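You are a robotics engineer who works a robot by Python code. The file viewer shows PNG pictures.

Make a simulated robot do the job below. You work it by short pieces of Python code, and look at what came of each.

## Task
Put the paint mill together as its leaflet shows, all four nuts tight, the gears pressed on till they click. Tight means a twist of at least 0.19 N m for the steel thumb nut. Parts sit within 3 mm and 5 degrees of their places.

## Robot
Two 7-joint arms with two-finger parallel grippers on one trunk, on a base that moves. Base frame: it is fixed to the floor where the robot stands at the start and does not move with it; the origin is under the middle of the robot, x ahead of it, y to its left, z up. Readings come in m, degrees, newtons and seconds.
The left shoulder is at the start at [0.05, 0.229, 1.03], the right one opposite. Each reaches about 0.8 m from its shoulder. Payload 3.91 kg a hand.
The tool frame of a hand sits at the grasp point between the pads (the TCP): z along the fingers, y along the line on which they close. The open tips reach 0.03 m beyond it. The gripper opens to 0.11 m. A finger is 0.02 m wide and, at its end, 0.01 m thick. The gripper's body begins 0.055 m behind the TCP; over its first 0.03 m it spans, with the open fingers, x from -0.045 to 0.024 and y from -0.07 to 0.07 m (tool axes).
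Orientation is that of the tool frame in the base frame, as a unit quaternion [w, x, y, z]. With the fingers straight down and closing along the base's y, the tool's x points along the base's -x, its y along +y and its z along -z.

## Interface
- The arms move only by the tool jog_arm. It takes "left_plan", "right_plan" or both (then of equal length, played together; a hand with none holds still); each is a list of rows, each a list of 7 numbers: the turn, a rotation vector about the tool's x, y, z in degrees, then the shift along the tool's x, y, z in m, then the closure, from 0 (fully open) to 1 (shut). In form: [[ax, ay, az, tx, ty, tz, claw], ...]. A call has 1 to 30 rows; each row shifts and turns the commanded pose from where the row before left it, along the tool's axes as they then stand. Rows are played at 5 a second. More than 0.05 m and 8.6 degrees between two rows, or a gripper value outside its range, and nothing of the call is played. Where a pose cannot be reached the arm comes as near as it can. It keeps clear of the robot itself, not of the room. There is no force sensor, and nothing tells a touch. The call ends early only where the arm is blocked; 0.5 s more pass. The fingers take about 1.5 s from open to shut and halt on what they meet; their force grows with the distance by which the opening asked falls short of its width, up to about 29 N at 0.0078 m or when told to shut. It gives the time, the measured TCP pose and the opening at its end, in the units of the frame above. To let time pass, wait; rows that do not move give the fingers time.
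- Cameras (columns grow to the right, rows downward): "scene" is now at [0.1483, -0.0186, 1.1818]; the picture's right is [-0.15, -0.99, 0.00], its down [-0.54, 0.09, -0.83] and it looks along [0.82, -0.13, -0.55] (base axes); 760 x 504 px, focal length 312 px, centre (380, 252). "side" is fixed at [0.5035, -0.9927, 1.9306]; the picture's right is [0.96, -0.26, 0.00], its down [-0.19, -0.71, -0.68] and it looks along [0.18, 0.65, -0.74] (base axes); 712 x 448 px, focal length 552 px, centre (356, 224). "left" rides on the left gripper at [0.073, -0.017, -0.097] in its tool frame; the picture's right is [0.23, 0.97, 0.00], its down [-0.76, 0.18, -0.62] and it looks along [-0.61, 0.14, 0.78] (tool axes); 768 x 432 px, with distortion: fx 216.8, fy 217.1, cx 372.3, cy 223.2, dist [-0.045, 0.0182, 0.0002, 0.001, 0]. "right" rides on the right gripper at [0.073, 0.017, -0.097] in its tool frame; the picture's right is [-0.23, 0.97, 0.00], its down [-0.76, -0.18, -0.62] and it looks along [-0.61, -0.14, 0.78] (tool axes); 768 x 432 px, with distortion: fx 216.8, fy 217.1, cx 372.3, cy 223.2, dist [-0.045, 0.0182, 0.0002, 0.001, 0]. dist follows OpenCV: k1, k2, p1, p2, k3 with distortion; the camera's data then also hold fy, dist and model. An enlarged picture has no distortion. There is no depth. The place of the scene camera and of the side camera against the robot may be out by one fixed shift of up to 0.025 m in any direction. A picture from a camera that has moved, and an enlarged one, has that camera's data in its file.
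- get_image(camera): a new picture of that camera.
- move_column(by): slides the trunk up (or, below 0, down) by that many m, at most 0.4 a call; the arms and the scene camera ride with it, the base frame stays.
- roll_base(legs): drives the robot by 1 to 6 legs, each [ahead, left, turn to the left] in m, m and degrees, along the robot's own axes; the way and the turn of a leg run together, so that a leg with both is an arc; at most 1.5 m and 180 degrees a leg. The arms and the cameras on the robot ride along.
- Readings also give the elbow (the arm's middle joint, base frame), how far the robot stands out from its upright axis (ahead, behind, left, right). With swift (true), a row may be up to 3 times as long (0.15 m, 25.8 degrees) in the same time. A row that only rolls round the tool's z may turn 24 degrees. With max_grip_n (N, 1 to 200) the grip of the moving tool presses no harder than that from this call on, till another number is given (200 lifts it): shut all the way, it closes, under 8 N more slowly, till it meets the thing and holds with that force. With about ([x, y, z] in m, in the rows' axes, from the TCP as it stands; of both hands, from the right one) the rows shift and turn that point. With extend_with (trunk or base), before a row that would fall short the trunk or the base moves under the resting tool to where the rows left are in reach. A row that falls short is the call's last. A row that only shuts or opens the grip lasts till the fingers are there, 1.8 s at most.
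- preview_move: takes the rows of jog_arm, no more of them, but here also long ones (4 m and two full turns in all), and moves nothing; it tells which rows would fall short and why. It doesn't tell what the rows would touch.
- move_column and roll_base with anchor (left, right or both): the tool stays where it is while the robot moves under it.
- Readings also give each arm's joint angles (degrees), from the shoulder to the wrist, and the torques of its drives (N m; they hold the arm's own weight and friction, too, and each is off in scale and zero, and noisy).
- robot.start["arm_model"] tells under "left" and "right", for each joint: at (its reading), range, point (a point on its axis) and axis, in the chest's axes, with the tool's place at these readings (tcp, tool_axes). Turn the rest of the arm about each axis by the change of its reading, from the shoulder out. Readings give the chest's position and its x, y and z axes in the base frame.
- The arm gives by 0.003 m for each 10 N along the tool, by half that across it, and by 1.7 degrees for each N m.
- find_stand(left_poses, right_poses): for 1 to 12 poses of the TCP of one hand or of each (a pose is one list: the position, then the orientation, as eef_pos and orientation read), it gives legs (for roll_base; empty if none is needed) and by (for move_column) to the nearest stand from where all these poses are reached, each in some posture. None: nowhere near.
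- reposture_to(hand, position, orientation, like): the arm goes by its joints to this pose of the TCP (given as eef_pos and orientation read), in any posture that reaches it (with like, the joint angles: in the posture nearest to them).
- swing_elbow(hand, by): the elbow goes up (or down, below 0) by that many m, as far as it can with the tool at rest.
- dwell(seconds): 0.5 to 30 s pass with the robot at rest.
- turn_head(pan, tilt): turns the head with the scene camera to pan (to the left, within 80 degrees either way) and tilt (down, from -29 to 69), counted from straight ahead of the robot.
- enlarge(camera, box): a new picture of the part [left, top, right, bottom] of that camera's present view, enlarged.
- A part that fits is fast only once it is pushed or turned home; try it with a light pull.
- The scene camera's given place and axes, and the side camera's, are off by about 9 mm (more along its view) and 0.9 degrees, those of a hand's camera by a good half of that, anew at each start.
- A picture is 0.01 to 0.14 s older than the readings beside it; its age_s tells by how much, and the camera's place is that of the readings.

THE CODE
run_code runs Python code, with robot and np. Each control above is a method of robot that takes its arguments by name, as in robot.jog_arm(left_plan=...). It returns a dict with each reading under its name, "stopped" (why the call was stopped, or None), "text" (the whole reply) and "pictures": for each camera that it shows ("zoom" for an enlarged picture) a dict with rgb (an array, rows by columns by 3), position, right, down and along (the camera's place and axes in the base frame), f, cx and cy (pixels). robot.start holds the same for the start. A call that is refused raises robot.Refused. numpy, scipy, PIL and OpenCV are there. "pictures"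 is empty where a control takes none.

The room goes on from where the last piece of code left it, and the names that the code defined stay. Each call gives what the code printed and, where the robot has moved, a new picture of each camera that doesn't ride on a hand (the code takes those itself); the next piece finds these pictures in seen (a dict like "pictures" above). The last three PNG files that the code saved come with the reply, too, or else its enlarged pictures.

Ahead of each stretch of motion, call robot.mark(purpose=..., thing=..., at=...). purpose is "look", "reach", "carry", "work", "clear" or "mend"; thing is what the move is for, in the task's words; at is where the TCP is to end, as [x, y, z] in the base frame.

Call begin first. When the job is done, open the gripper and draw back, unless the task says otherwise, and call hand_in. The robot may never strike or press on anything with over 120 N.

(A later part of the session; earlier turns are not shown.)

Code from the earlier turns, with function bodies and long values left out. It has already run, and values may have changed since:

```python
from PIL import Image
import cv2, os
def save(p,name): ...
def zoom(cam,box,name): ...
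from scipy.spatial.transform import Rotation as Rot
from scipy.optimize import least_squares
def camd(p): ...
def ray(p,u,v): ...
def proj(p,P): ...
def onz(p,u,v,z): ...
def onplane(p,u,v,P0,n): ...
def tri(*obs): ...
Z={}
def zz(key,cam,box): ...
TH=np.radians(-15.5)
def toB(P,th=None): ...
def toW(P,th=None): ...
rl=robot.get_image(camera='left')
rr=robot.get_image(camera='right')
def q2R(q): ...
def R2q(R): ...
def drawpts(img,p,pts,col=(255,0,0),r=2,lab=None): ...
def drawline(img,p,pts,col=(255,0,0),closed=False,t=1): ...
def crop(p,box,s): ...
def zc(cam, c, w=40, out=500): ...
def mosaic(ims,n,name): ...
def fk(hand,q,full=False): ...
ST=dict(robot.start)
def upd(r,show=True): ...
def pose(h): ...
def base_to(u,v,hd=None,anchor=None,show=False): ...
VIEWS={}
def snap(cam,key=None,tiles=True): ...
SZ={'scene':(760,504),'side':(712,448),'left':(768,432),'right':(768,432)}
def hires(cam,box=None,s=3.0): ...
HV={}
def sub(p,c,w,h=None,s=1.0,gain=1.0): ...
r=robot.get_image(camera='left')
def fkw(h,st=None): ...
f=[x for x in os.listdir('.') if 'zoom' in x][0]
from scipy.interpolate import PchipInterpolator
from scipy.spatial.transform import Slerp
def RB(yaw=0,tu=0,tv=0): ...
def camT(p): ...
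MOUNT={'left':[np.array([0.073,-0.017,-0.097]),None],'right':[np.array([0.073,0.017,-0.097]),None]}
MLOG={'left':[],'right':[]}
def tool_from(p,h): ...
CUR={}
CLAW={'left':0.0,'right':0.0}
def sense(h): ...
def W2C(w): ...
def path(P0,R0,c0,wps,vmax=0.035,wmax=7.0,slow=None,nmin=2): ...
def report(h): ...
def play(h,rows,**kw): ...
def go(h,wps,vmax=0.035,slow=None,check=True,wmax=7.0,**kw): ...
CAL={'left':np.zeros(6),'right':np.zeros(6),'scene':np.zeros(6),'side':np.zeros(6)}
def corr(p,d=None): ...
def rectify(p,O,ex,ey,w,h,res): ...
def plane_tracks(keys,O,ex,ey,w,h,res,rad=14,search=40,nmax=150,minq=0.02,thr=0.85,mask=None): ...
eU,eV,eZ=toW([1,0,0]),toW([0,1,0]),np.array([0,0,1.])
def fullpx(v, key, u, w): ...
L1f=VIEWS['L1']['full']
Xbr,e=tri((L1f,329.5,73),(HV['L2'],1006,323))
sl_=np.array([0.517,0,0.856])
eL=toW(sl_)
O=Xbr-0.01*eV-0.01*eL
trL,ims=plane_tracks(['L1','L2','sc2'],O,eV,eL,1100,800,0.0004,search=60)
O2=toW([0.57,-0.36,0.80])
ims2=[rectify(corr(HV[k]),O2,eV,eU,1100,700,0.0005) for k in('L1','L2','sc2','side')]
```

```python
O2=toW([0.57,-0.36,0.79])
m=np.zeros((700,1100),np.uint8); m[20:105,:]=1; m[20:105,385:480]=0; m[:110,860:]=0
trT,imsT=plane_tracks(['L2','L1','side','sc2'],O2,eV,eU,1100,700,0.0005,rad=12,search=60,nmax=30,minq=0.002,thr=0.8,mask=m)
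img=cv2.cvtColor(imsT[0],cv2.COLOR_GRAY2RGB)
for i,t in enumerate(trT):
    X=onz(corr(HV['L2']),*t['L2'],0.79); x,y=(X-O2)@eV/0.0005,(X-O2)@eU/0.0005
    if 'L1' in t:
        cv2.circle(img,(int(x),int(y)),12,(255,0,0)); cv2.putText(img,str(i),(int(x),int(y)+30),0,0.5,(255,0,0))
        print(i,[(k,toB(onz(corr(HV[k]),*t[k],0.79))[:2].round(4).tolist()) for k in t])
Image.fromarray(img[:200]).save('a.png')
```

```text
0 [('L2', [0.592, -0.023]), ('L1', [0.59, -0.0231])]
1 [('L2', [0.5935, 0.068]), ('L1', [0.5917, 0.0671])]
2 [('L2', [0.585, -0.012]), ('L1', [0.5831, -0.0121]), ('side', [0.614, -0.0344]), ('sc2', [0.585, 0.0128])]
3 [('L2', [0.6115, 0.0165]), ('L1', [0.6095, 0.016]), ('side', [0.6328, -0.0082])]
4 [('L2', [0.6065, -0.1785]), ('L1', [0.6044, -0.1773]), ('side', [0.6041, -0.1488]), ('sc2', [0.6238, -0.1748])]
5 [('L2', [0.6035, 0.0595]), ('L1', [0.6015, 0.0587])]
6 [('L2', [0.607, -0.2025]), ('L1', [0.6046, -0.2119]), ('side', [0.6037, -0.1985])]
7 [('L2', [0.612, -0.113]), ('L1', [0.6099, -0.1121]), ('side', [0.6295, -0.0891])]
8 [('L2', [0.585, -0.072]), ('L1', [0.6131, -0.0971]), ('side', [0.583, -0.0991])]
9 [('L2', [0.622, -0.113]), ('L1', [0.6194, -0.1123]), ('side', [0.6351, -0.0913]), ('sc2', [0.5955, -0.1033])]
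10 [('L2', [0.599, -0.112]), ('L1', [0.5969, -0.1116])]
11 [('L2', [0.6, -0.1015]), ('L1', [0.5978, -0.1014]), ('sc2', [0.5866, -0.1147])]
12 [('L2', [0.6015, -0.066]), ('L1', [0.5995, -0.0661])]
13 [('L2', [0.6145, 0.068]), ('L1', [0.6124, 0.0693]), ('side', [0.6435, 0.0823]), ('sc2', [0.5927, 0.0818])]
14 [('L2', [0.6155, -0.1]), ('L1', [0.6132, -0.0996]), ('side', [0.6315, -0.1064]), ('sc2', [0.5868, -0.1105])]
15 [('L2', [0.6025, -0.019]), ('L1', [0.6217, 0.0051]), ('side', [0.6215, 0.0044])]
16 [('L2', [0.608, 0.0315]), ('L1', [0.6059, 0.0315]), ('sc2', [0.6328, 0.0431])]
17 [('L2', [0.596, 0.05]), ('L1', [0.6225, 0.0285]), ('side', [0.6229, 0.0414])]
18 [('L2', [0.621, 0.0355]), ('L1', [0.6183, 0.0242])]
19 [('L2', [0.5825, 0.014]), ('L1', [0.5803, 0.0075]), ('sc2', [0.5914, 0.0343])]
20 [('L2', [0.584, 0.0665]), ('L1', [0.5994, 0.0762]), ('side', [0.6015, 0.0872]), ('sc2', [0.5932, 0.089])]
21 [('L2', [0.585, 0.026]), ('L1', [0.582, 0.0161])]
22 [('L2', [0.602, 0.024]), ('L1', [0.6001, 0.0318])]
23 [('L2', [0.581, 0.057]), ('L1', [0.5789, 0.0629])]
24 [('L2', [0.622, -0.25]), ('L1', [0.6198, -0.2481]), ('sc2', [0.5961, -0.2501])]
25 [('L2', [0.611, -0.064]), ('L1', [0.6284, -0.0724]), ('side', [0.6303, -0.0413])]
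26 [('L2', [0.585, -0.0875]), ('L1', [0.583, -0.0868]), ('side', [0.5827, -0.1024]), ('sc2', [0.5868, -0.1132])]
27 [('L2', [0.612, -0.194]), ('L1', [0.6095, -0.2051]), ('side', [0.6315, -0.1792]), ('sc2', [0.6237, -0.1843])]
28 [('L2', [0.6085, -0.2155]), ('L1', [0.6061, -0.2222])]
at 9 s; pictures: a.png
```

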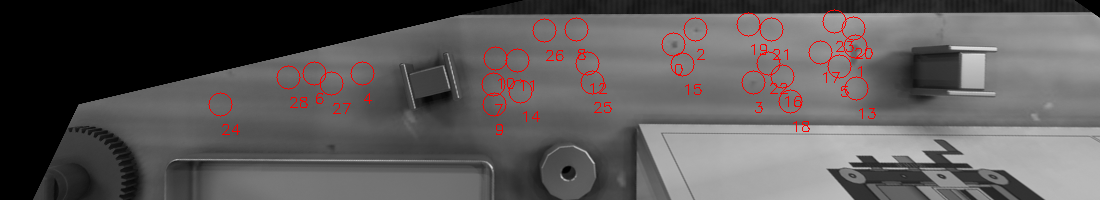

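```python
HV['L2f']=hires('left',[310,150,438,250],6)
def grid(img,step=100):
    img=img.copy()
    for x in range(0,img.shape[1],step): cv2.line(img,(x,0),(x,8),(255,255,0)); cv2.putText(img,str(x),(x+2,20),0,0.4,(255,255,0))
    for y in range(0,img.shape[0],step): cv2.line(img,(0,y),(8,y),(255,255,0)); cv2.putText(img,str(y),(10,y+4),0,0.4,(255,255,0))
    return img
def fingers(img,q,h,st=None,w=None,col=(255,255,0)):
    raw=q.get('raw',q); P,R=tool_from(raw,h); w=q['st'][h+'_gripper_width'] if w is None else w
    for sg in(-1,1):
        drawline(img,q,[P+R@np.array([x,sg*(w/2+y),0.03]) for x,y in[(-.01,0),(.01,0),(.01,.01),(-.01,.01)]],col,True)
        for x in(-.01,.01): drawline(img,q,[P+R@np.array([x,sg*w/2,z]) for z in(0.03,-0.02)],col)
P,R=tool_from(HV['L2f'],'left'); c=proj(HV['L2f'],P+R@np.array([0,0,0.018]))[0]
q=sub(HV['L2f'],c,480,330,3,1.7); Z['fq']=q; img=q['rgb'].copy(); fingers(img,q,'left'); Image.fromarray(grid(img)).save('a.png')
```

```text
at 9 s; pictures: a.png
```

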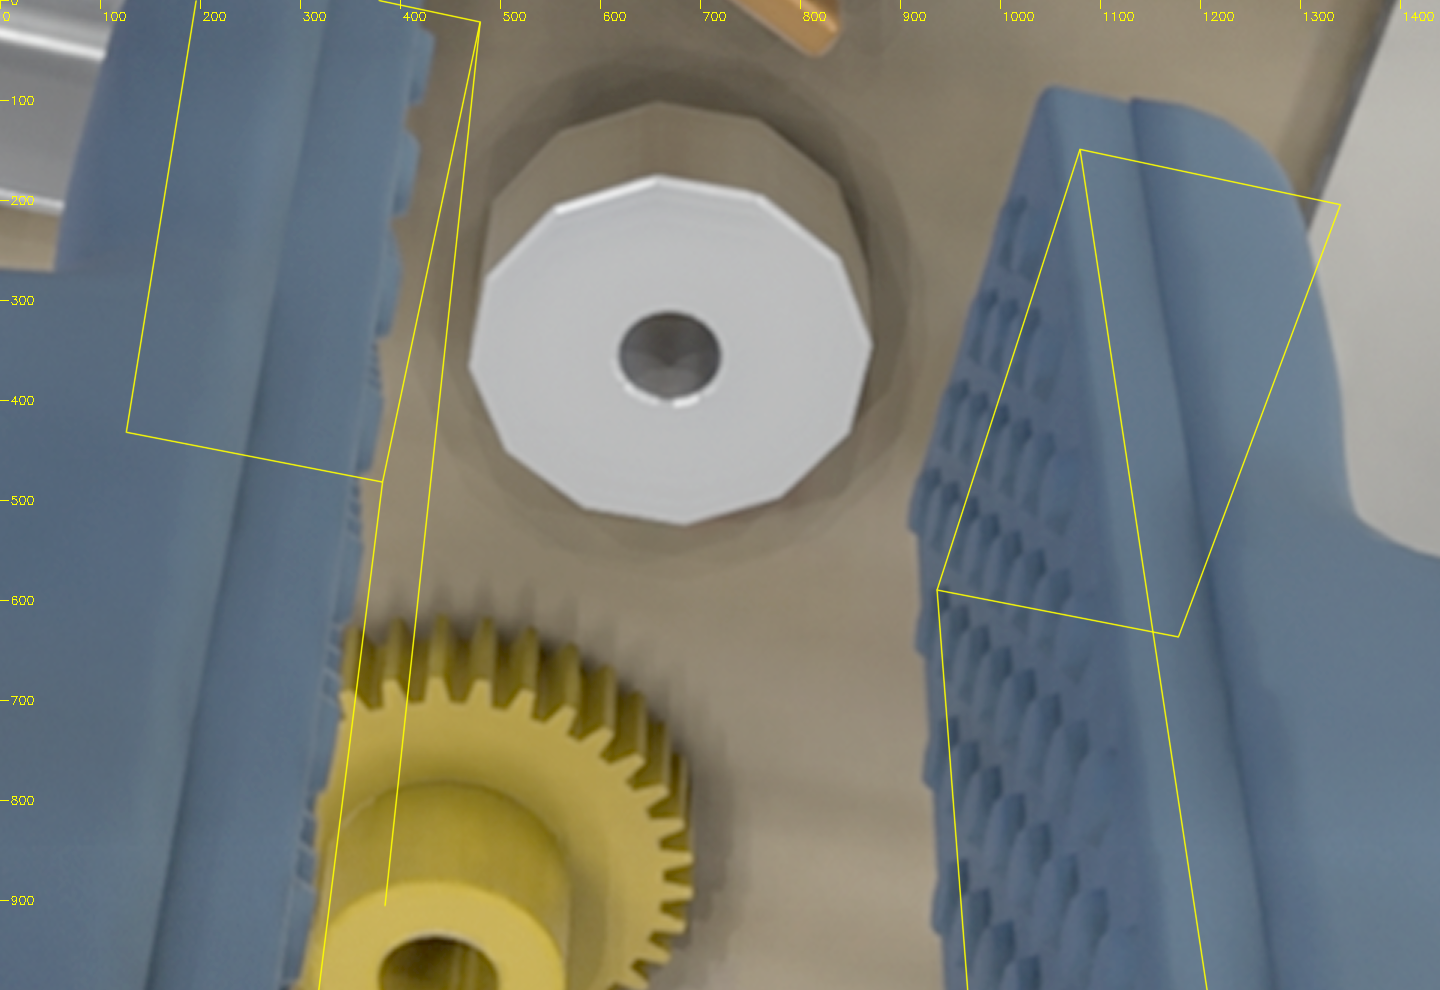

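```python
ims=[]; FQ=[]
for k,s in(('L2f',3),('L1',4.5)):
    P,R=tool_from(HV[k],'left'); w=HV[k]['st']['left_gripper_width']
    for sg in(-1,1):
        c=proj(HV[k],P+R@np.array([0.005,sg*(w/2+0.002),0.03]))[0]; q=sub(HV[k],c,600/s,500/s,s,1.7); FQ.append((k,sg,w,q)); ims.append(Image.fromarray(grid(q['rgb'])))
mosaic(ims,2,'a.png')
```

```text
at 9 s; pictures: a.png
```

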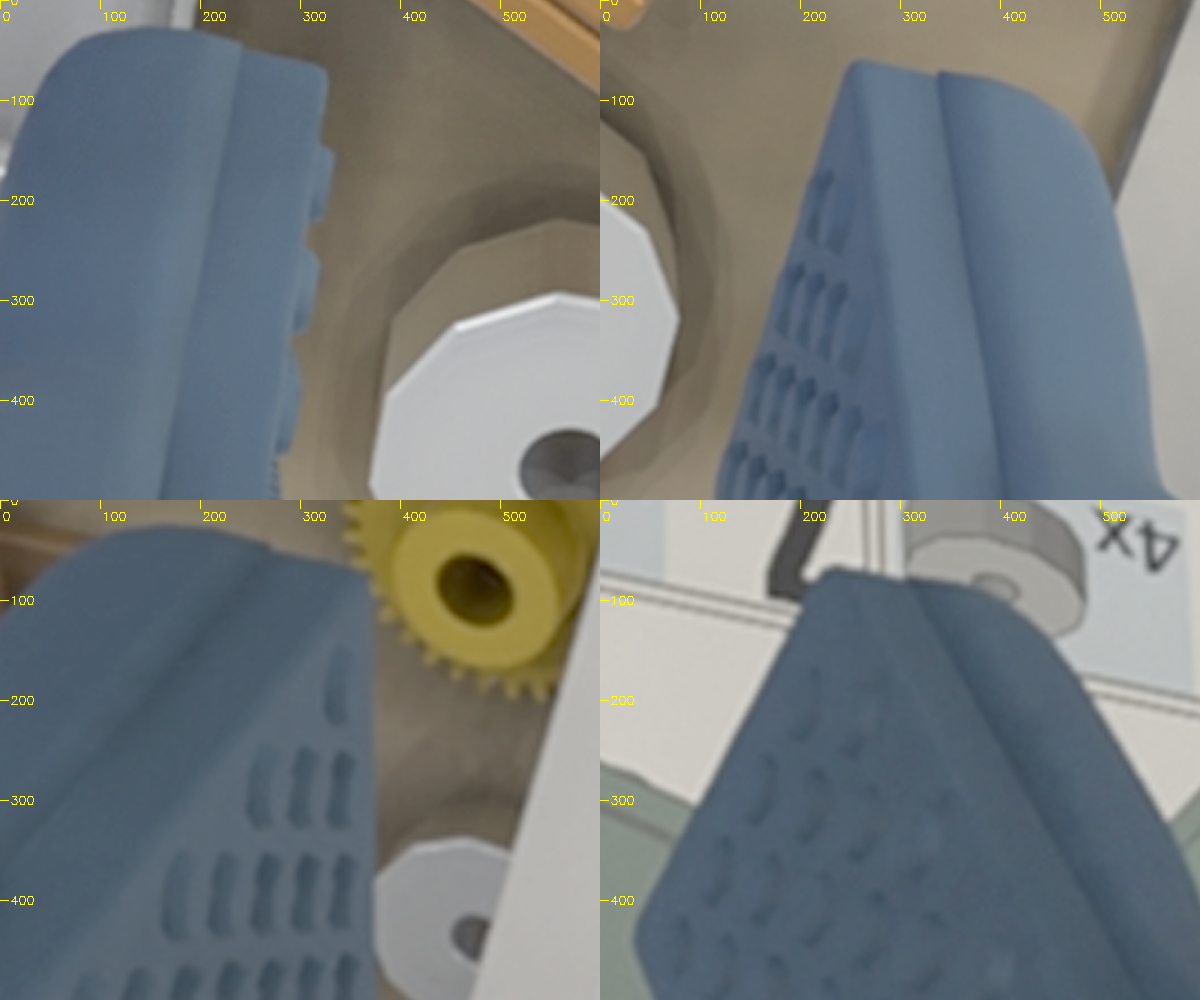

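```python
FOBS=[]  # (hand, picture, side, opening, pixel)
for (k,sg,w,q),px in zip(FQ,[(241,45),(338,73),(271,47),(306,79)]):
    FOBS.append(('left',{kk:vv for kk,vv in q.items() if kk!='rgb'},sg,w,np.array(px,float)))
TR=[]  # (group,{key:px})
for t in trL:
    if 'L2' in t or np.random.rand()<0.3: TR.append(('leaf',t))
for i in(0,1,2,3,4,5,7,9,10,11,12,14,24,26): TR.append(('table',{k:trT[i][k] for k in('L1','L2')}))
def via(src,key,u,v):
    o,d=ray(src,u,v); return proj(HV[key],o+d)[0]
# marks read from the rectified pictures (z=0.80 plane, 0.5 mm/px, flipped, 0.75 scale)
def rectpx(key,x,y,O=toW([0.57,-0.36,0.80])):
    X=O+(1099-(x+.5)/0.75+.5)*0.0005*eV+(699-(y+.5)/0.75+.5)*0.0005*eU; return proj(HV[key],X)[0]
TR.append(('nut',{'L1':rectpx('L1',402,402),'L2':rectpx('L2',1226-825,398),'side':rectpx('side',1173-825,927-525)}))
TR.append(('nut',{'L1':rectpx('L1',411.5,278.5),'L2':rectpx('L2',1235-825,272.5),'side':rectpx('side',1183-825,802.5-525),'sc2':rectpx('sc2',390,781-525)}))
TR.append(('nut',{'side':rectpx('side',1194-825,653-525),'sc2':rectpx('sc2',400,632.5-525),'L2':np.array([748.,749])}))
TR.append(('free',{'L1':rectpx('L1',422,195),'L2':rectpx('L2',1242-825,186),'side':rectpx('side',1186-825,725-525),'sc2':rectpx('sc2',397,693-525)}))
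TR.append(('table',{'L1':rectpx('L1',778,448),'side':rectpx('side',1582-825,971-525),'sc2':rectpx('sc2',770,963-525)}))
TR.append(('leaf',{'L1':rectpx('L1',348,436),'L2':np.array([1006.,323]),'side':rectpx('side',1129-825,956-525)}))
def BA(TR,cams,verbose=True):
    X0=[tri(*[(corr(HV[k]),*px) for k,px in t.items()])[0] for g,t in TR]
    keys=sorted({k for g,t in TR for k in t}); idx={k:[i for i,(g,t) in enumerate(TR) if k in t] for k in keys}
    px={k:np.array([TR[i][1][k] for i in idx[k]]) for k in keys}
    lite={k:{kk:vv for kk,vv in HV[k].items() if kk!='rgb'} for k in keys}
    G=np.array([g for g,t in TR]); nc=len(cams)*6
    def unpack(x): return {**CAL,**{c:x[6*i:6*i+6] for i,c in enumerate(cams)}},x[nc:nc+6],x[nc+6:].reshape(-1,3)
    def res(x,split=False):
        D,e,X=unpack(x); r={}
        for k in keys:
            p=corr(lite[k],D[lite[k]['cam']]); sig=0.0005 if p['cam'] in('left','right') else 0.0008
            r[k]=((proj(p,X[idx[k]])-px[k])/p['f']/sig).ravel()
        r['table']=(X[G=='table',2]-e[0])/0.0001; r['nut']=(X[G=='nut',2]-e[1])/0.0002
        XL=toB(X[G=='leaf']); r['leaf']=((XL[:,0]-e[2]-e[3]*(XL[:,2]-0.8)-e[4]*(XL[:,1]))/0.0002) if len(XL) else np.zeros(0)
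        f=[]
        for h,q,sg,w,u in FOBS:
            P,R=tool_from(q,h); p=corr(q,D[h]); f+=list((proj(p,P+R@np.array([0.0095,sg*(w/2+e[5]),0.0298]))[0]-u)/p['f']/0.0007)
        r['fing']=np.array(f)
        r['prior']=np.concatenate([D[c]/(np.array([.006]*3+[.003]*3) if c in('left','right') else np.array([.01]*3+[.018]*3)) for c in cams]+[[(e[5]-0.0037)/0.001]])
        return r if split else np.concatenate(list(r.values()))
    x0=np.concatenate([CAL[c] for c in cams]+[[0.79,0.80,0.63,0.6,0,0.0037]]+X0)
    s=least_squares(res,x0,loss='soft_l1',x_scale=1e-3,max_nfev=60)
    D,e,X=unpack(s.x); C=np.linalg.pinv(s.jac.T@s.jac); sd=np.sqrt(np.diag(C))
    for i,c in enumerate(cams):
        CAL[c]=D[c].copy(); print(c,'rot',np.degrees(D[c][:3]).round(2),'+-',np.degrees(sd[6*i:6*i+3]).round(2),'mm',(D[c][3:]*1000).round(2),'+-',(sd[6*i+3:6*i+6]*1000).round(2))
    print('table,nut,leaf..,d',e,sd[nc:nc+6]); print({k:(round(float(np.sqrt(np.mean(v**2))),2),round(float(np.median(np.abs(v))),2)) for k,v in res(s.x,True).items() if len(v)})
    return X
X=BA(TR,['left','scene','side']); print(toB(X[-6:]))
```

```text
left rot [-0.43  0.21 -0.24] +- [0.14 0.15 0.16] mm [ 0.45  3.69 -9.39] +- [0.7  0.87 3.35]
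scene rot [-0.21  0.59 -0.34] +- [0.23 0.16 0.21] mm [  6.9    2.56 -14.24] +- [1.81 2.4  3.42]
side rot [-0.53 -0.07 -0.05] +- [0.61 0.45 0.35] mm [-0.6   7.03 -0.89] +- [10.63 14.14 10.35]
table,nut,leaf..,d [ 0.7954  0.8166  0.6279  0.5547 -0.0185  0.0049] [0.0032 0.0031 0.0034 0.0046 0.0056 0.0009]
{'L1': (9.79, 0.46), 'L2': (1.54, 0.31), 'sc2': (8.98, 1.16), 'side': (2.27, 0.47), 'table': (132.61, 0.17), 'nut': (0.5, 0.53), 'leaf': (44.04, 5.1), 'fing': (4.32, 2.49), 'prior': (0.99, 0.6)}
[[ 0.6512 -0.0784  0.8165]
 [ 0.7326 -0.0837  0.8166]
 [ 0.8299 -0.0908  0.8167]
 [ 0.784  -0.0886  0.8226]
 [ 0.6239 -0.3401  0.7954]
 [ 0.6296 -0.0423  0.8059]]
at 9 s; pictures: none, as the robot has not moved
```

```python
from scipy.sparse import lil_matrix
def BA(TR,cams,rounds=3,extra=None):
    TR=list(TR); e0=np.array([0.79,0.803,0.63,0.56,0,0.0037])
    for rd in range(rounds):
        X0=[tri(*[(corr(HV[k]),*px) for k,px in t.items()])[0] for g,t in TR]
        keys=sorted({k for g,t in TR for k in t}); idx={k:[i for i,(g,t) in enumerate(TR) if k in t] for k in keys}
        px={k:np.array([TR[i][1][k] for i in idx[k]]) for k in keys}
        lite={k:{kk:vv for kk,vv in HV[k].items() if kk!='rgb'} for k in keys}
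        G=np.array([g for g,t in TR]); nc=len(cams)*6; soft=8 if rd==0 else 1
        def unpack(x): return {**CAL,**{c:x[6*i:6*i+6] for i,c in enumerate(cams)}},x[nc:nc+6],x[nc+6:].reshape(-1,3)
        def res(x,split=False):
            D,e,X=unpack(x); r={}
            for k in keys:
                p=corr(lite[k],D[lite[k]['cam']]); sig=0.0006*soft
                r[k]=((proj(p,X[idx[k]])-px[k])/p['f']/sig).ravel()
            r['table']=(X[G=='table',2]-e[0])/0.0003/soft; r['nut']=(X[G=='nut',2]-e[1])/0.0003/soft
            XL=toB(X[G=='leaf']).reshape(-1,3); r['leaf']=((XL[:,0]-e[2]-e[3]*(XL[:,2]-0.8)-e[4]*(XL[:,1]))/0.0005/soft)
            f=[]
            for h,q,sg,w,u in FOBS:
                P,R=tool_from(q,h); p=corr(q,D[h]); f+=list((proj(p,P+R@np.array([0.0095,sg*(w/2+e[5]),0.0298]))[0]-u)/p['f']/0.001/soft)
            r['fing']=np.array(f)
            r['prior']=np.concatenate([D[c]/(np.array([.006]*3+[.003]*3) if c in('left','right') else np.array([.01]*3+[.018]*3)) for c in cams]+[[(e[5]-0.0037)/0.001],(e[:5]-e0[:5])/1.0])
            return r if split else np.concatenate(list(r.values()))
        x=np.concatenate([CAL[c] for c in cams]+[e0]+X0); n=len(TR)
        own=np.concatenate([np.repeat(idx[k],2) for k in keys]+[np.where(G==g)[0] for g in('table','nut','leaf')]).astype(int)
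        for it in range(12):
            r=res(x); J=np.zeros((len(r),len(x)))
            for j in range(nc+6): d=x.copy(); d[j]+=1e-6; J[:,j]=(res(d)-r)/1e-6
            for a in range(3):
                d=x.copy(); d[nc+6+a::3]+=1e-6; J[np.arange(len(own)),nc+6+3*own+a]=((res(d)-r)/1e-6)[:len(own)]
            w=np.ones(len(r)); w[:len(own)]=1/(1+(r[:len(own)]/2)**2) if it>1 or rd>0 else 1/np.sqrt(1+(r[:len(own)]/2)**2)
            H=J.T@(J*w[:,None]); x=x-np.linalg.solve(H+1e-3*np.eye(len(x)),J.T@(w*r))
        D,e0,X=unpack(x); sd=np.sqrt(np.diag(np.linalg.inv(H+1e-3*np.eye(len(x)))))
        for c in cams: CAL[c]=D[c].copy()
        r=res(x); bad=set(own[np.abs(r[:len(own)])>(1.5 if rd==0 else 4)])
        if rd<rounds-1: TR=[t for i,t in enumerate(TR) if i not in bad]
    for i,c in enumerate(cams): print(c,'rot',np.degrees(D[c][:3]).round(2),'+-',np.degrees(sd[6*i:6*i+3]).round(2),'mm',(D[c][3:]*1000).round(2),'+-',(sd[6*i+3:6*i+6]*1000).round(2))
    print(len(TR),'table,nut,leaf..,d',e0,sd[nc:nc+6]); print({k:round(float(np.sqrt(np.mean(v**2))),2) for k,v in res(x,True).items() if len(v)})
    return TR,X
for c in CAL: CAL[c]=np.zeros(6)
TR2,X=BA(TR,['left','scene','side']); print([g for g,t in TR2[-6:]],toB(X[-6:]))
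```

```text
left rot [-0.49 -0.19 -0.22] +- [0.06 0.07 0.07] mm [ 1.97  3.27 -6.89] +- [0.17 0.2  0.48]
scene rot [ 0.54  0.56 -0.39] +- [0.09 0.07 0.09] mm [ 6.11  9.05 -7.8 ] +- [0.57 0.85 0.6 ]
side rot [-0.4  -0.38 -0.14] +- [0.4  0.35 0.24] mm [  8.11   9.57 -10.42] +- [8.72 9.53 3.68]
75 table,nut,leaf..,d [0.7985 0.8136 0.6282 0.5676 0.0067 0.0042] [0.0005 0.0007 0.0006 0.0023 0.0022 0.0001]
{'L1': 0.66, 'L2': 0.32, 'sc2': 0.5, 'side': 0.82, 'table': 0.44, 'nut': 0.21, 'leaf': 0.22, 'fing': 0.33, 'prior': 0.78}
['nut', 'nut', 'nut', 'free', 'table', 'leaf'] [[ 0.6527 -0.0778  0.8135]
 [ 0.7345 -0.0835  0.8137]
 [ 0.8327 -0.0909  0.8137]
 [ 0.7862 -0.0886  0.8199]
 [ 0.6237 -0.3379  0.7983]
 [ 0.631  -0.0425  0.8059]]
at 9 s; pictures: none, as the robot has not moved
```

```python
def top(p,uc,vc,z,hu,hv,res,gain=1.3,step=0.01,lines=False):
    """top-down view on the plane z: u up, v to the left; ticks in bench mm"""
    p=corr(HV[p] if isinstance(p,str) else p)
    w,h=int(2*hv/res),int(2*hu/res); im=rectify(p,toW([uc+hu,vc+hv,z]),-eV,-eU,w,h,res)
    im=(255*(im/255.)**(1/gain)).astype(np.uint8); ov=im.copy()
    for v in np.arange(np.ceil((vc-hv)/step)*step,vc+hv,step):
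        x=int(round((vc+hv-v)/res)); cv2.line(ov,(x,0),(x,h if lines else 8),(255,255,0)); cv2.putText(im,f'{v*1000:.0f}',(x-12,20),0,0.38,(255,255,0),1,cv2.LINE_AA); cv2.putText(ov,f'{v*1000:.0f}',(x-12,20),0,0.38,(255,255,0),1,cv2.LINE_AA)
    for u in np.arange(np.ceil((uc-hu)/step)*step,uc+hu,step):
        y=int(round((uc+hu-u)/res)); cv2.line(ov,(0,y),(w if lines else 8,y),(255,255,0)); cv2.putText(im,f'{u*1000:.0f}',(10,y+4),0,0.38,(255,255,0),1,cv2.LINE_AA); cv2.putText(ov,f'{u*1000:.0f}',(10,y+4),0,0.38,(255,255,0),1,cv2.LINE_AA)
    return Image.fromarray(cv2.addWeighted(im,0.65,ov,0.35,0) if lines else ov)
mosaic([top(k,0.69,-0.17,0.8185,0.06,0.15,0.00025,lines=True) for k in('L1','L2','side')],1,'a.png')
p=corr(HV['L2']); P,R=CUR['left']
for n,(u,v) in[('rail R far',(327,685)),('rail R near',(185,831)),('rail L far',(1265,835))]:
    for z in(-0.055,-0.05): print(n,z,R.T@(onplane(p,u,v,P+R@np.array([0,0,z]),R[:,2])-P))
```

```text
rail R far -0.055 [ 0.0221 -0.0553 -0.055 ]
rail R far -0.05 [ 0.0168 -0.0593 -0.05  ]
rail R near -0.055 [-0.009  -0.0793 -0.055 ]
rail R near -0.05 [-0.0175 -0.0857 -0.05  ]
rail L far -0.055 [ 0.0227  0.0554 -0.055 ]
rail L far -0.05 [ 0.0174  0.0626 -0.05  ]
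at 9 s; pictures: a.png
```

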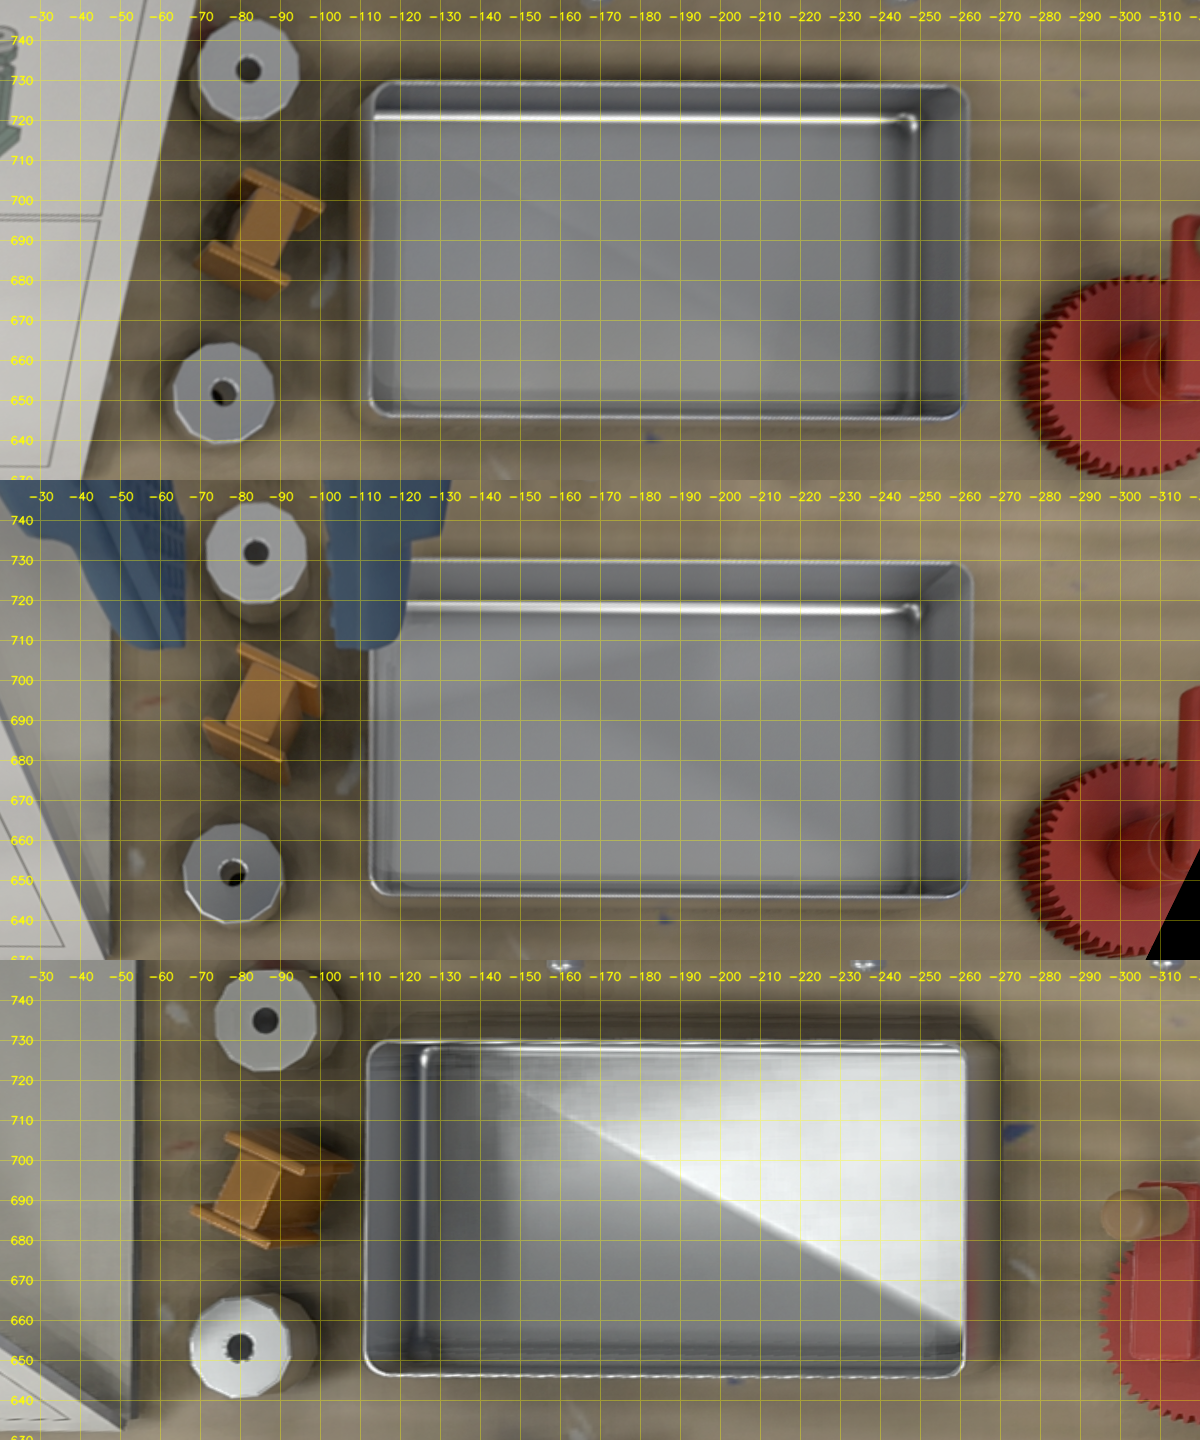

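```python
p=corr(HV['L2']); P,R=CUR['left']; w=ST['left_gripper_width']
for u,v in[(722,522),(708,572),(686,573),(672,625),(655,665),(643,712),(623,728),(905,556),(917,614),(945,622),(955,680),(983,778),(997,789)]:
    X=R.T@(onplane(p,u,v,P+R@np.array([0.009,0,0]),R[:,0])-P); print((u,v),'thick',round(abs(X[1])-w/2,4),'z',round(X[2],4))
print(np.mean([m[0] for m in MLOG['left']],0),[m[0] for m in MLOG['left']])
```

```text
(722, 522) thick 0.0108 z 0.0246
(708, 572) thick 0.0109 z 0.0029
(686, 573) thick 0.0149 z 0.0009
(672, 625) thick 0.0145 z -0.0162
(655, 665) thick 0.0151 z -0.0273
(643, 712) thick 0.0147 z -0.038
(623, 728) thick 0.0166 z -0.0417
(905, 556) thick 0.0097 z 0.0271
(917, 614) thick 0.0096 z 0.003
(945, 622) thick 0.0155 z 0.0021
(955, 680) thick 0.0144 z -0.0167
(983, 778) thick 0.0148 z -0.0398
(997, 789) thick 0.0167 z -0.0416
[ 0.0725 -0.0177 -0.0975] [array([ 0.0727, -0.0186, -0.0967]), array([ 0.0728, -0.0183, -0.0993]), array([ 0.0718, -0.0162, -0.0965])]
at 9 s; pictures: none, as the robot has not moved
```

```python
def grip(h,c,n=1,**kw):
    return play(h,[[0,0,0,0,0,0,c]]*n,**kw)
Rg=RB(yaw=-0.3)
go('left',[(toW([0.676,-0.1132,0.868]),Rg,W2C(0.010)),(toW([0.676,-0.1132,0.8345]),Rg,None)],vmax=0.025,slow=0.012)
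HV['L3']=hires('left',[230,60,500,260],4)
q=corr(HV['L3']); img=q['rgb'].copy(); fingers(img,q,'left'); Image.fromarray(img).save('a.png')
```

```text
left B [ 0.6751 -0.1141  0.8359] yaw -0.40 tu 0.14 tv 0.11 w 0.0091 q [81.1, 15.9, -108.1, 97.2, -101.7, 70.8, -95.1] elb [0.632 0.168 1.127] t 10.9
   tq [12.19, -0.92, 4.98, 1.59, 0.01, 0.01, 0.1]
   rows 7 err mm [-0.88 -0.85  1.4 ] deg [-0.16 -0.07 -0.1 ]
at 11 s; pictures: scene, side, a.png
```

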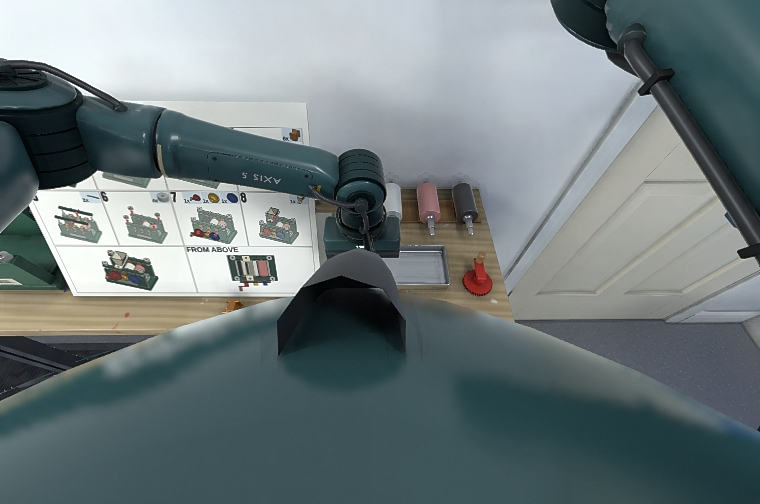

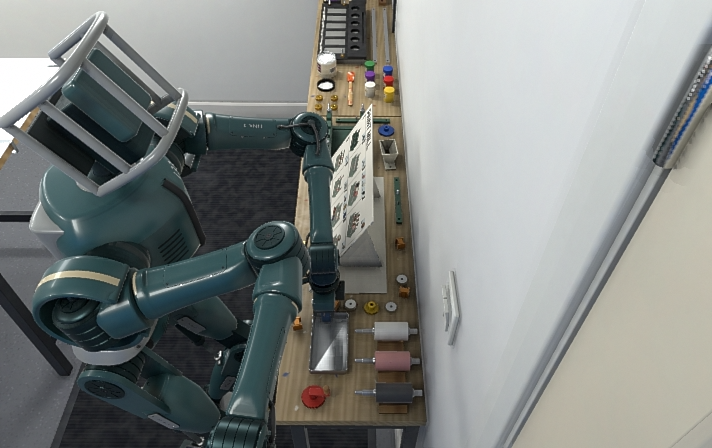

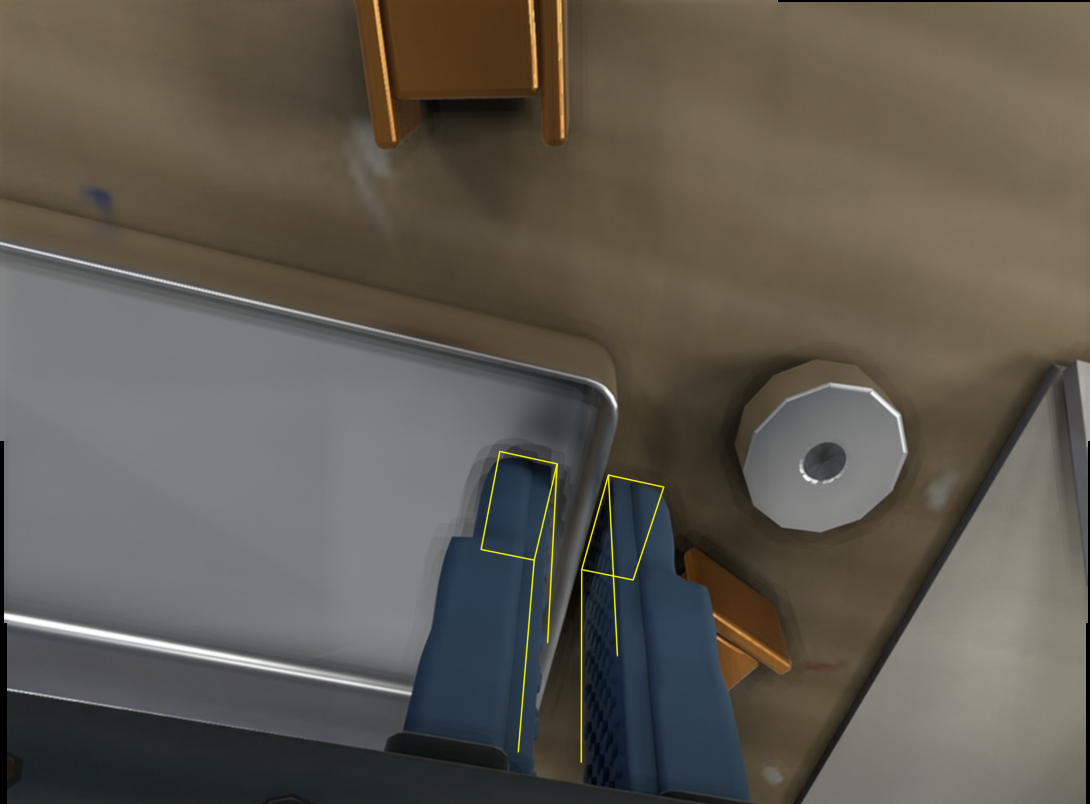

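```python
mosaic([top(k,0.65,-0.075,0.8135,0.02,0.025,0.0001,lines=True,step=0.005) for k in('L1','L2','L3')]+[top(k,0.64,-0.185,0.7985,0.02,0.025,0.0001,lines=True,step=0.005) for k in('L1','L2','L3')],3,'a.png')
print(MLOG['left'][-1][0])
```

```text
[ 0.0724 -0.0175 -0.0987]
at 11 s; pictures: a.png
```

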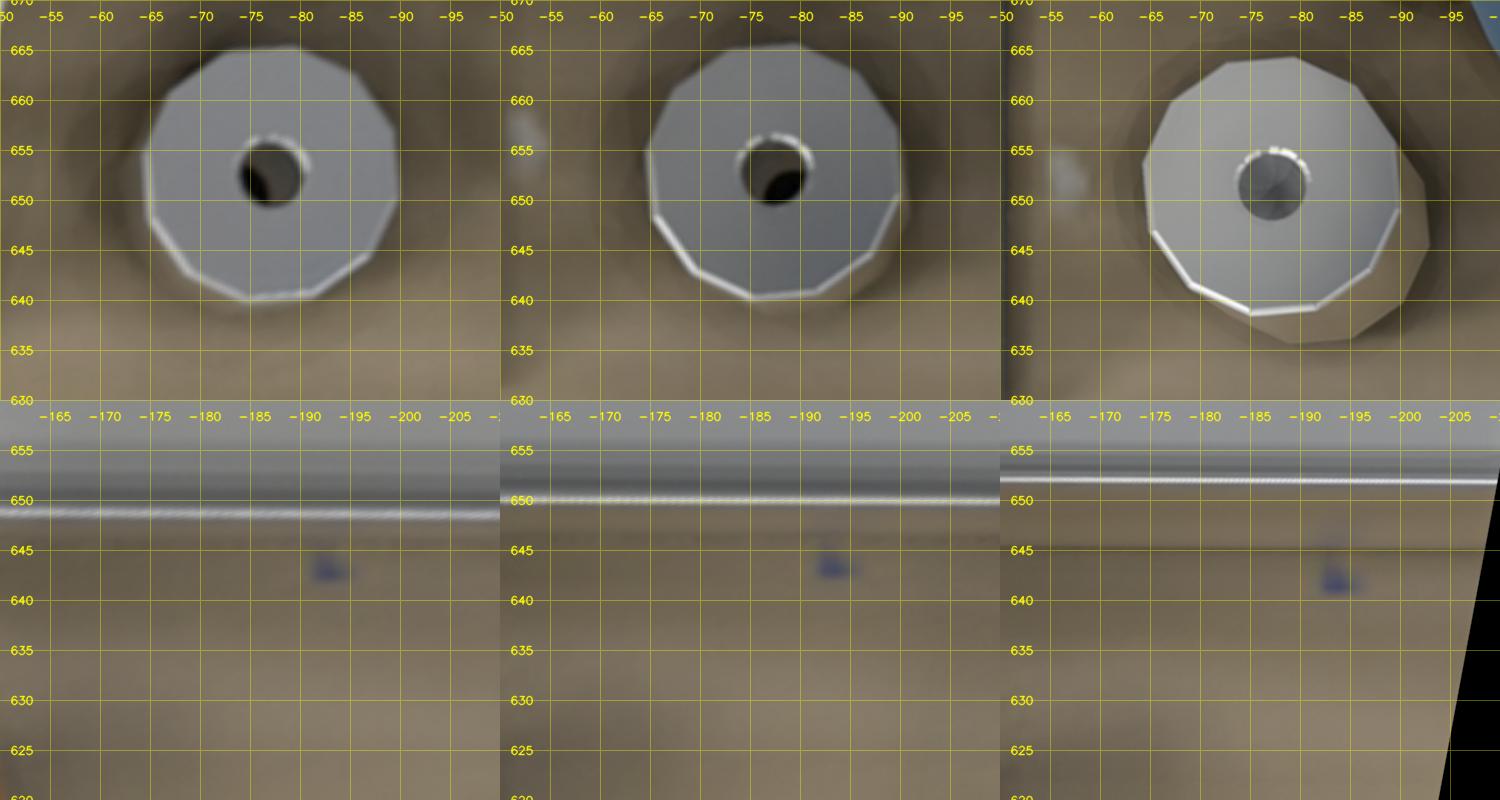

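```python
C=Rot.from_euler('z',-16.2,degrees=True).as_matrix()
F=[toB(C@fk('left',HV[k]['st']['left_joint angles'])[0]) for k in('L1','L2','L3')]
Cm=[toB(tool_from(HV[k],'left')[0]) for k in('L1','L2','L3')]
Tr=[toB(HV[k]['st']['left_eef_pos']) for k in('L1','L2','L3')]
print('fk',np.diff(F,axis=0),'\ncam',np.diff(Cm,axis=0),'\ntcp',np.diff(Tr,axis=0))
print([ (HV[k]['st']['chest position'],HV[k]['st']['robot x, y, heading']) for k in('L1','L2','L3')])
print([HV[k]['st']['left_joint angles'] for k in('L1','L2','L3')])
```

```text
fk [[ 0.0158 -0.1315 -0.194 ]
 [-0.0043 -0.0197 -0.09  ]] 
cam [[ 0.017  -0.1312 -0.1949]
 [-0.0049 -0.0201 -0.0894]] 
tcp [[ 0.0157 -0.1328 -0.1923]
 [-0.0039 -0.0191 -0.0913]]
[([0.2357, -0.1952, 1.1792], [0.2339, -0.1947, -16.2]), ([0.2376, -0.196, 1.1793], [0.2339, -0.1947, -16.2]), ([0.2376, -0.196, 1.1796], [0.2339, -0.1947, -16.2])]
[[109.3, 46.3, -87.6, 115.1, -70.8, 98.9, -109.4], [89.8, 21.6, -101.6, 104.6, -93.0, 78.9, -96.1], [81.1, 15.9, -108.1, 97.2, -101.7, 70.8, -95.1]]
at 11 s; pictures: none, as the robot has not moved
```

```python
def fk(hand,q,full=False):
    s=1 if hand=='left' else -1
    P=np.array([[.05,.1646*s,0],[.05,.229*s,0],[.05,.229*s,-.093],[.07,.229*s,-.31],[.05,.229*s,-.406],[.05,.229*s,-.61],[.05,.229*s,-.665]])
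    A=np.array([[0,-1,0],[s,0,0],[0,0,s],[0,-1,0],[0,0,s],[0,-1,0],[0,0,s]],float)
    R=np.eye(3); t=np.zeros(3); pts=[]; axs=[]
    for i in range(7):
        pts.append(R@P[i]+t); axs.append(R@A[i]); Ri=cv2.Rodrigues(A[i]*np.radians(q[i]))[0]
        t=R@(P[i]-Ri@P[i])+t; R=R@Ri
    tcp=R@np.array([.05,.229*s,-.8])+t; Rt=R@np.diag([-1.,1,-1])
    return (tcp,Rt,np.array(pts),np.array(axs)) if full else (tcp,Rt)
CH={'key':None,'obs':[]}
def meanR(Rs,w=None): return Rot.from_matrix(np.array(Rs)).mean(w).as_matrix()
def sense(h):
    p=robot.get_image(camera=h)['pictures'][h]; Pc,Rc=tool_from(p,h); Pt,Rt=pose(h); t,R=fk(h,ST[h+'_joint angles'])
    c,Rcam=camT(p); MLOG[h].append((Rt.T@(c-Pt),Rt.T@Rcam))
    key=np.array([*ST['robot x, y, heading'],ST['trunk travel left (down, up)'][0]])
    if CH['key'] is None or np.any(np.abs(key-CH['key'])>[0.0015,0.0015,0.15,0.0015]): CH['key']=key; CH['obs']=[]
    CH['obs']+=[(Pc,Rc@R.T,t),(Pt,Rt@R.T,t)]
    Cr=meanR([o[1] for o in CH['obs']]); Cp=np.mean([o[0]-Cr@o[2] for o in CH['obs']],0); CH['R']=Cr; CH['P']=Cp
    P=0.7*(Cp+Cr@t)+0.15*(Pc+Pt); Rr=meanR([Cr@R,Rc,Rt],[0.5,0.25,0.25])
    CUR[h]=(P,Rr); CUR[h+'_pic']=fix(p,h); return CUR[h]
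def fix(p,h):
    P,R=CUR[h]; Rc=R@MOUNT[h][1]; o=dict(p); o.update(position=P+R@MOUNT[h][0],right=Rc[:,0],down=Rc[:,1],along=Rc[:,2],cam=h,st={k:ST[k] for k in ST if k!='arm_model'}); return o
def look(key,cam,box=None,s=3.0):
    p=hires(cam,box,s)
    if cam in('left','right'): p=fix(p,cam)
    HV[key]=p; return p
def lookat(key,cam,pts,s=4.0,m=12):
    """sharp picture of the part of the view that holds these world points"""
    p=CUR[cam+'_pic'] if cam in('left','right') else dict(robot.get_image(camera=cam)['pictures'][cam],cam=cam)
    uv=proj(corr(p),pts); W,H=SZ[cam]
    lo=np.maximum(uv.min(0)-m,0); hi=np.minimum(uv.max(0)+m,[W,H]); return look(key,cam,[lo[0],lo[1],hi[0],hi[1]],s)
sense('left')
grip('left',1.0)
robot.mark(purpose='carry',thing='tray',at=toW([0.70,0.575,0.86]).tolist())
go('left',[(toW([0.675,-0.114,0.885]),Rg,None,0.02),(toW([0.615,-0.10,1.01]),RB(),None)])
look('L4','left',[100,20,520,280],3); save(HV['L4'],'a.png')
```

```text
left B [ 0.6749 -0.114   0.835 ] yaw -0.38 tu 0.23 tv 0.14 w 0.0025 q [81.1, 15.9, -108.1, 97.2, -101.7, 70.8, -95.1] elb [0.632 0.168 1.127] t 11.5
   tq [12.01, -0.84, 5.17, 1.23, 0.08, 0.02, -0.03]
left B [ 0.6143 -0.1011  1.0095] yaw 0.13 tu -0.01 tv -0.22 w 0.0024 q [98.9, 22.1, -94.8, 117.8, -83.1, 85.0, -84.2] elb [0.626 0.197 1.222] t 13.6
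   tq [10.87, -0.6, 5.24, -0.38, -0.11, 0.06, -0.01]
   rows 8 err mm [-0.72 -1.13 -0.5 ] deg [0.07 0.21 0.13]
at 14 s; pictures: scene, side, a.png
```

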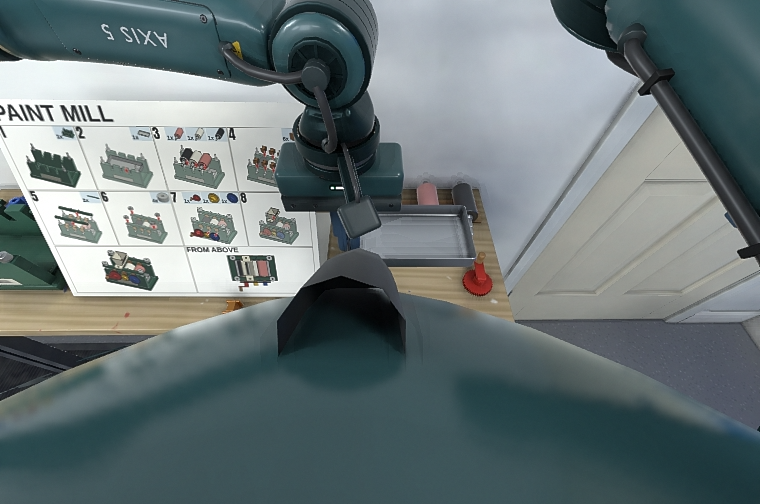

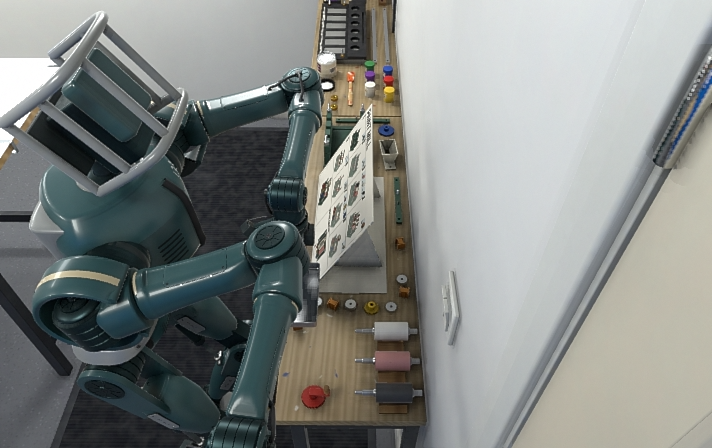

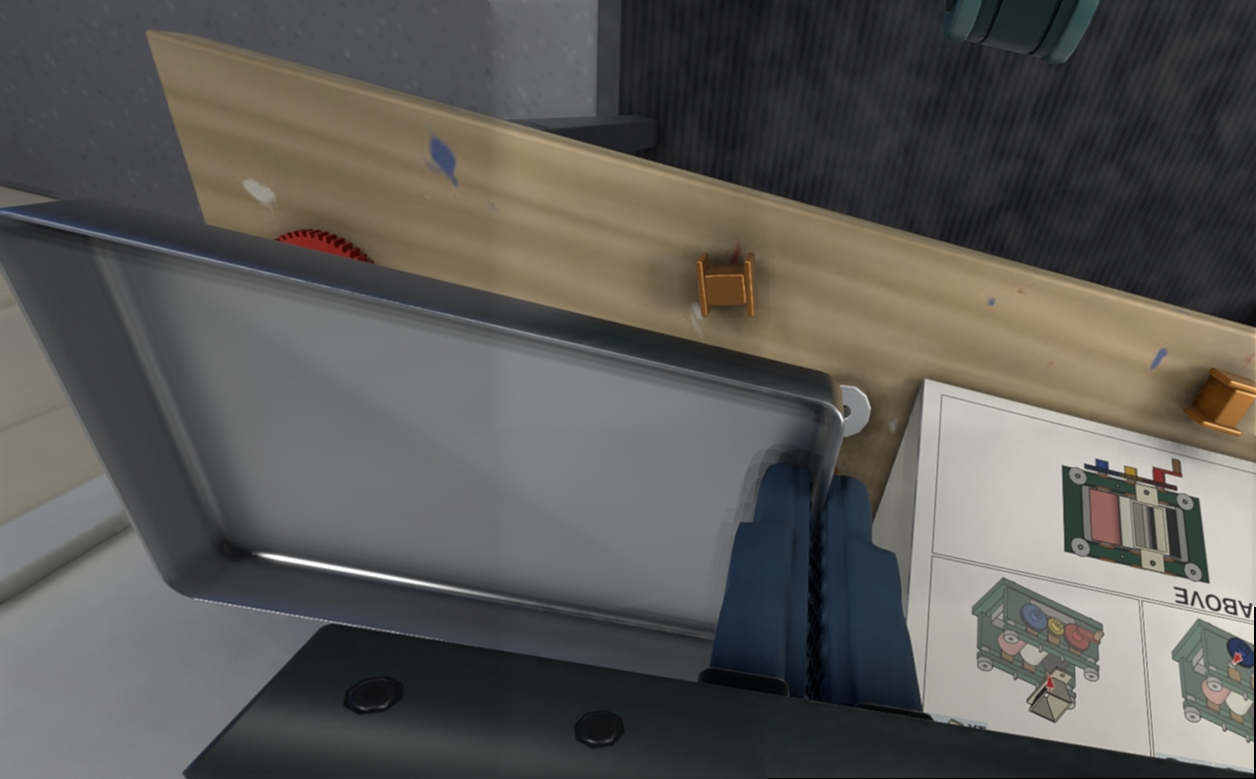

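```python
base_to(0.28,0.42)
upd(robot.turn_head(pan=0,tilt=38),False)
sense('left'); report('left')
box=[toW([u,v,z]) for u in(0.6,0.9) for v in(0.36,0.70) for z in(0.8,0.93)]
p=lookat('sc3','scene',box,5); save(p,'a.png')
p=look('L5','left',[130,60,680,320],3); save(p,'b.png')
```

```text
base [0.2813 0.4183] -15.2 t 18.8
left B [0.6144 0.4468 1.0085] yaw 0.96 tu -0.12 tv -0.17 w 0.0024 q [98.9, 22.2, -94.8, 117.8, -83.2, 84.9, -84.4] elb [0.62  0.747 1.223] t 20.0
   tq [10.95, -0.55, 5.69, -0.6, 0.06, -0.05, 0.02]
at 20 s; pictures: scene, side, a.png, b.png
```

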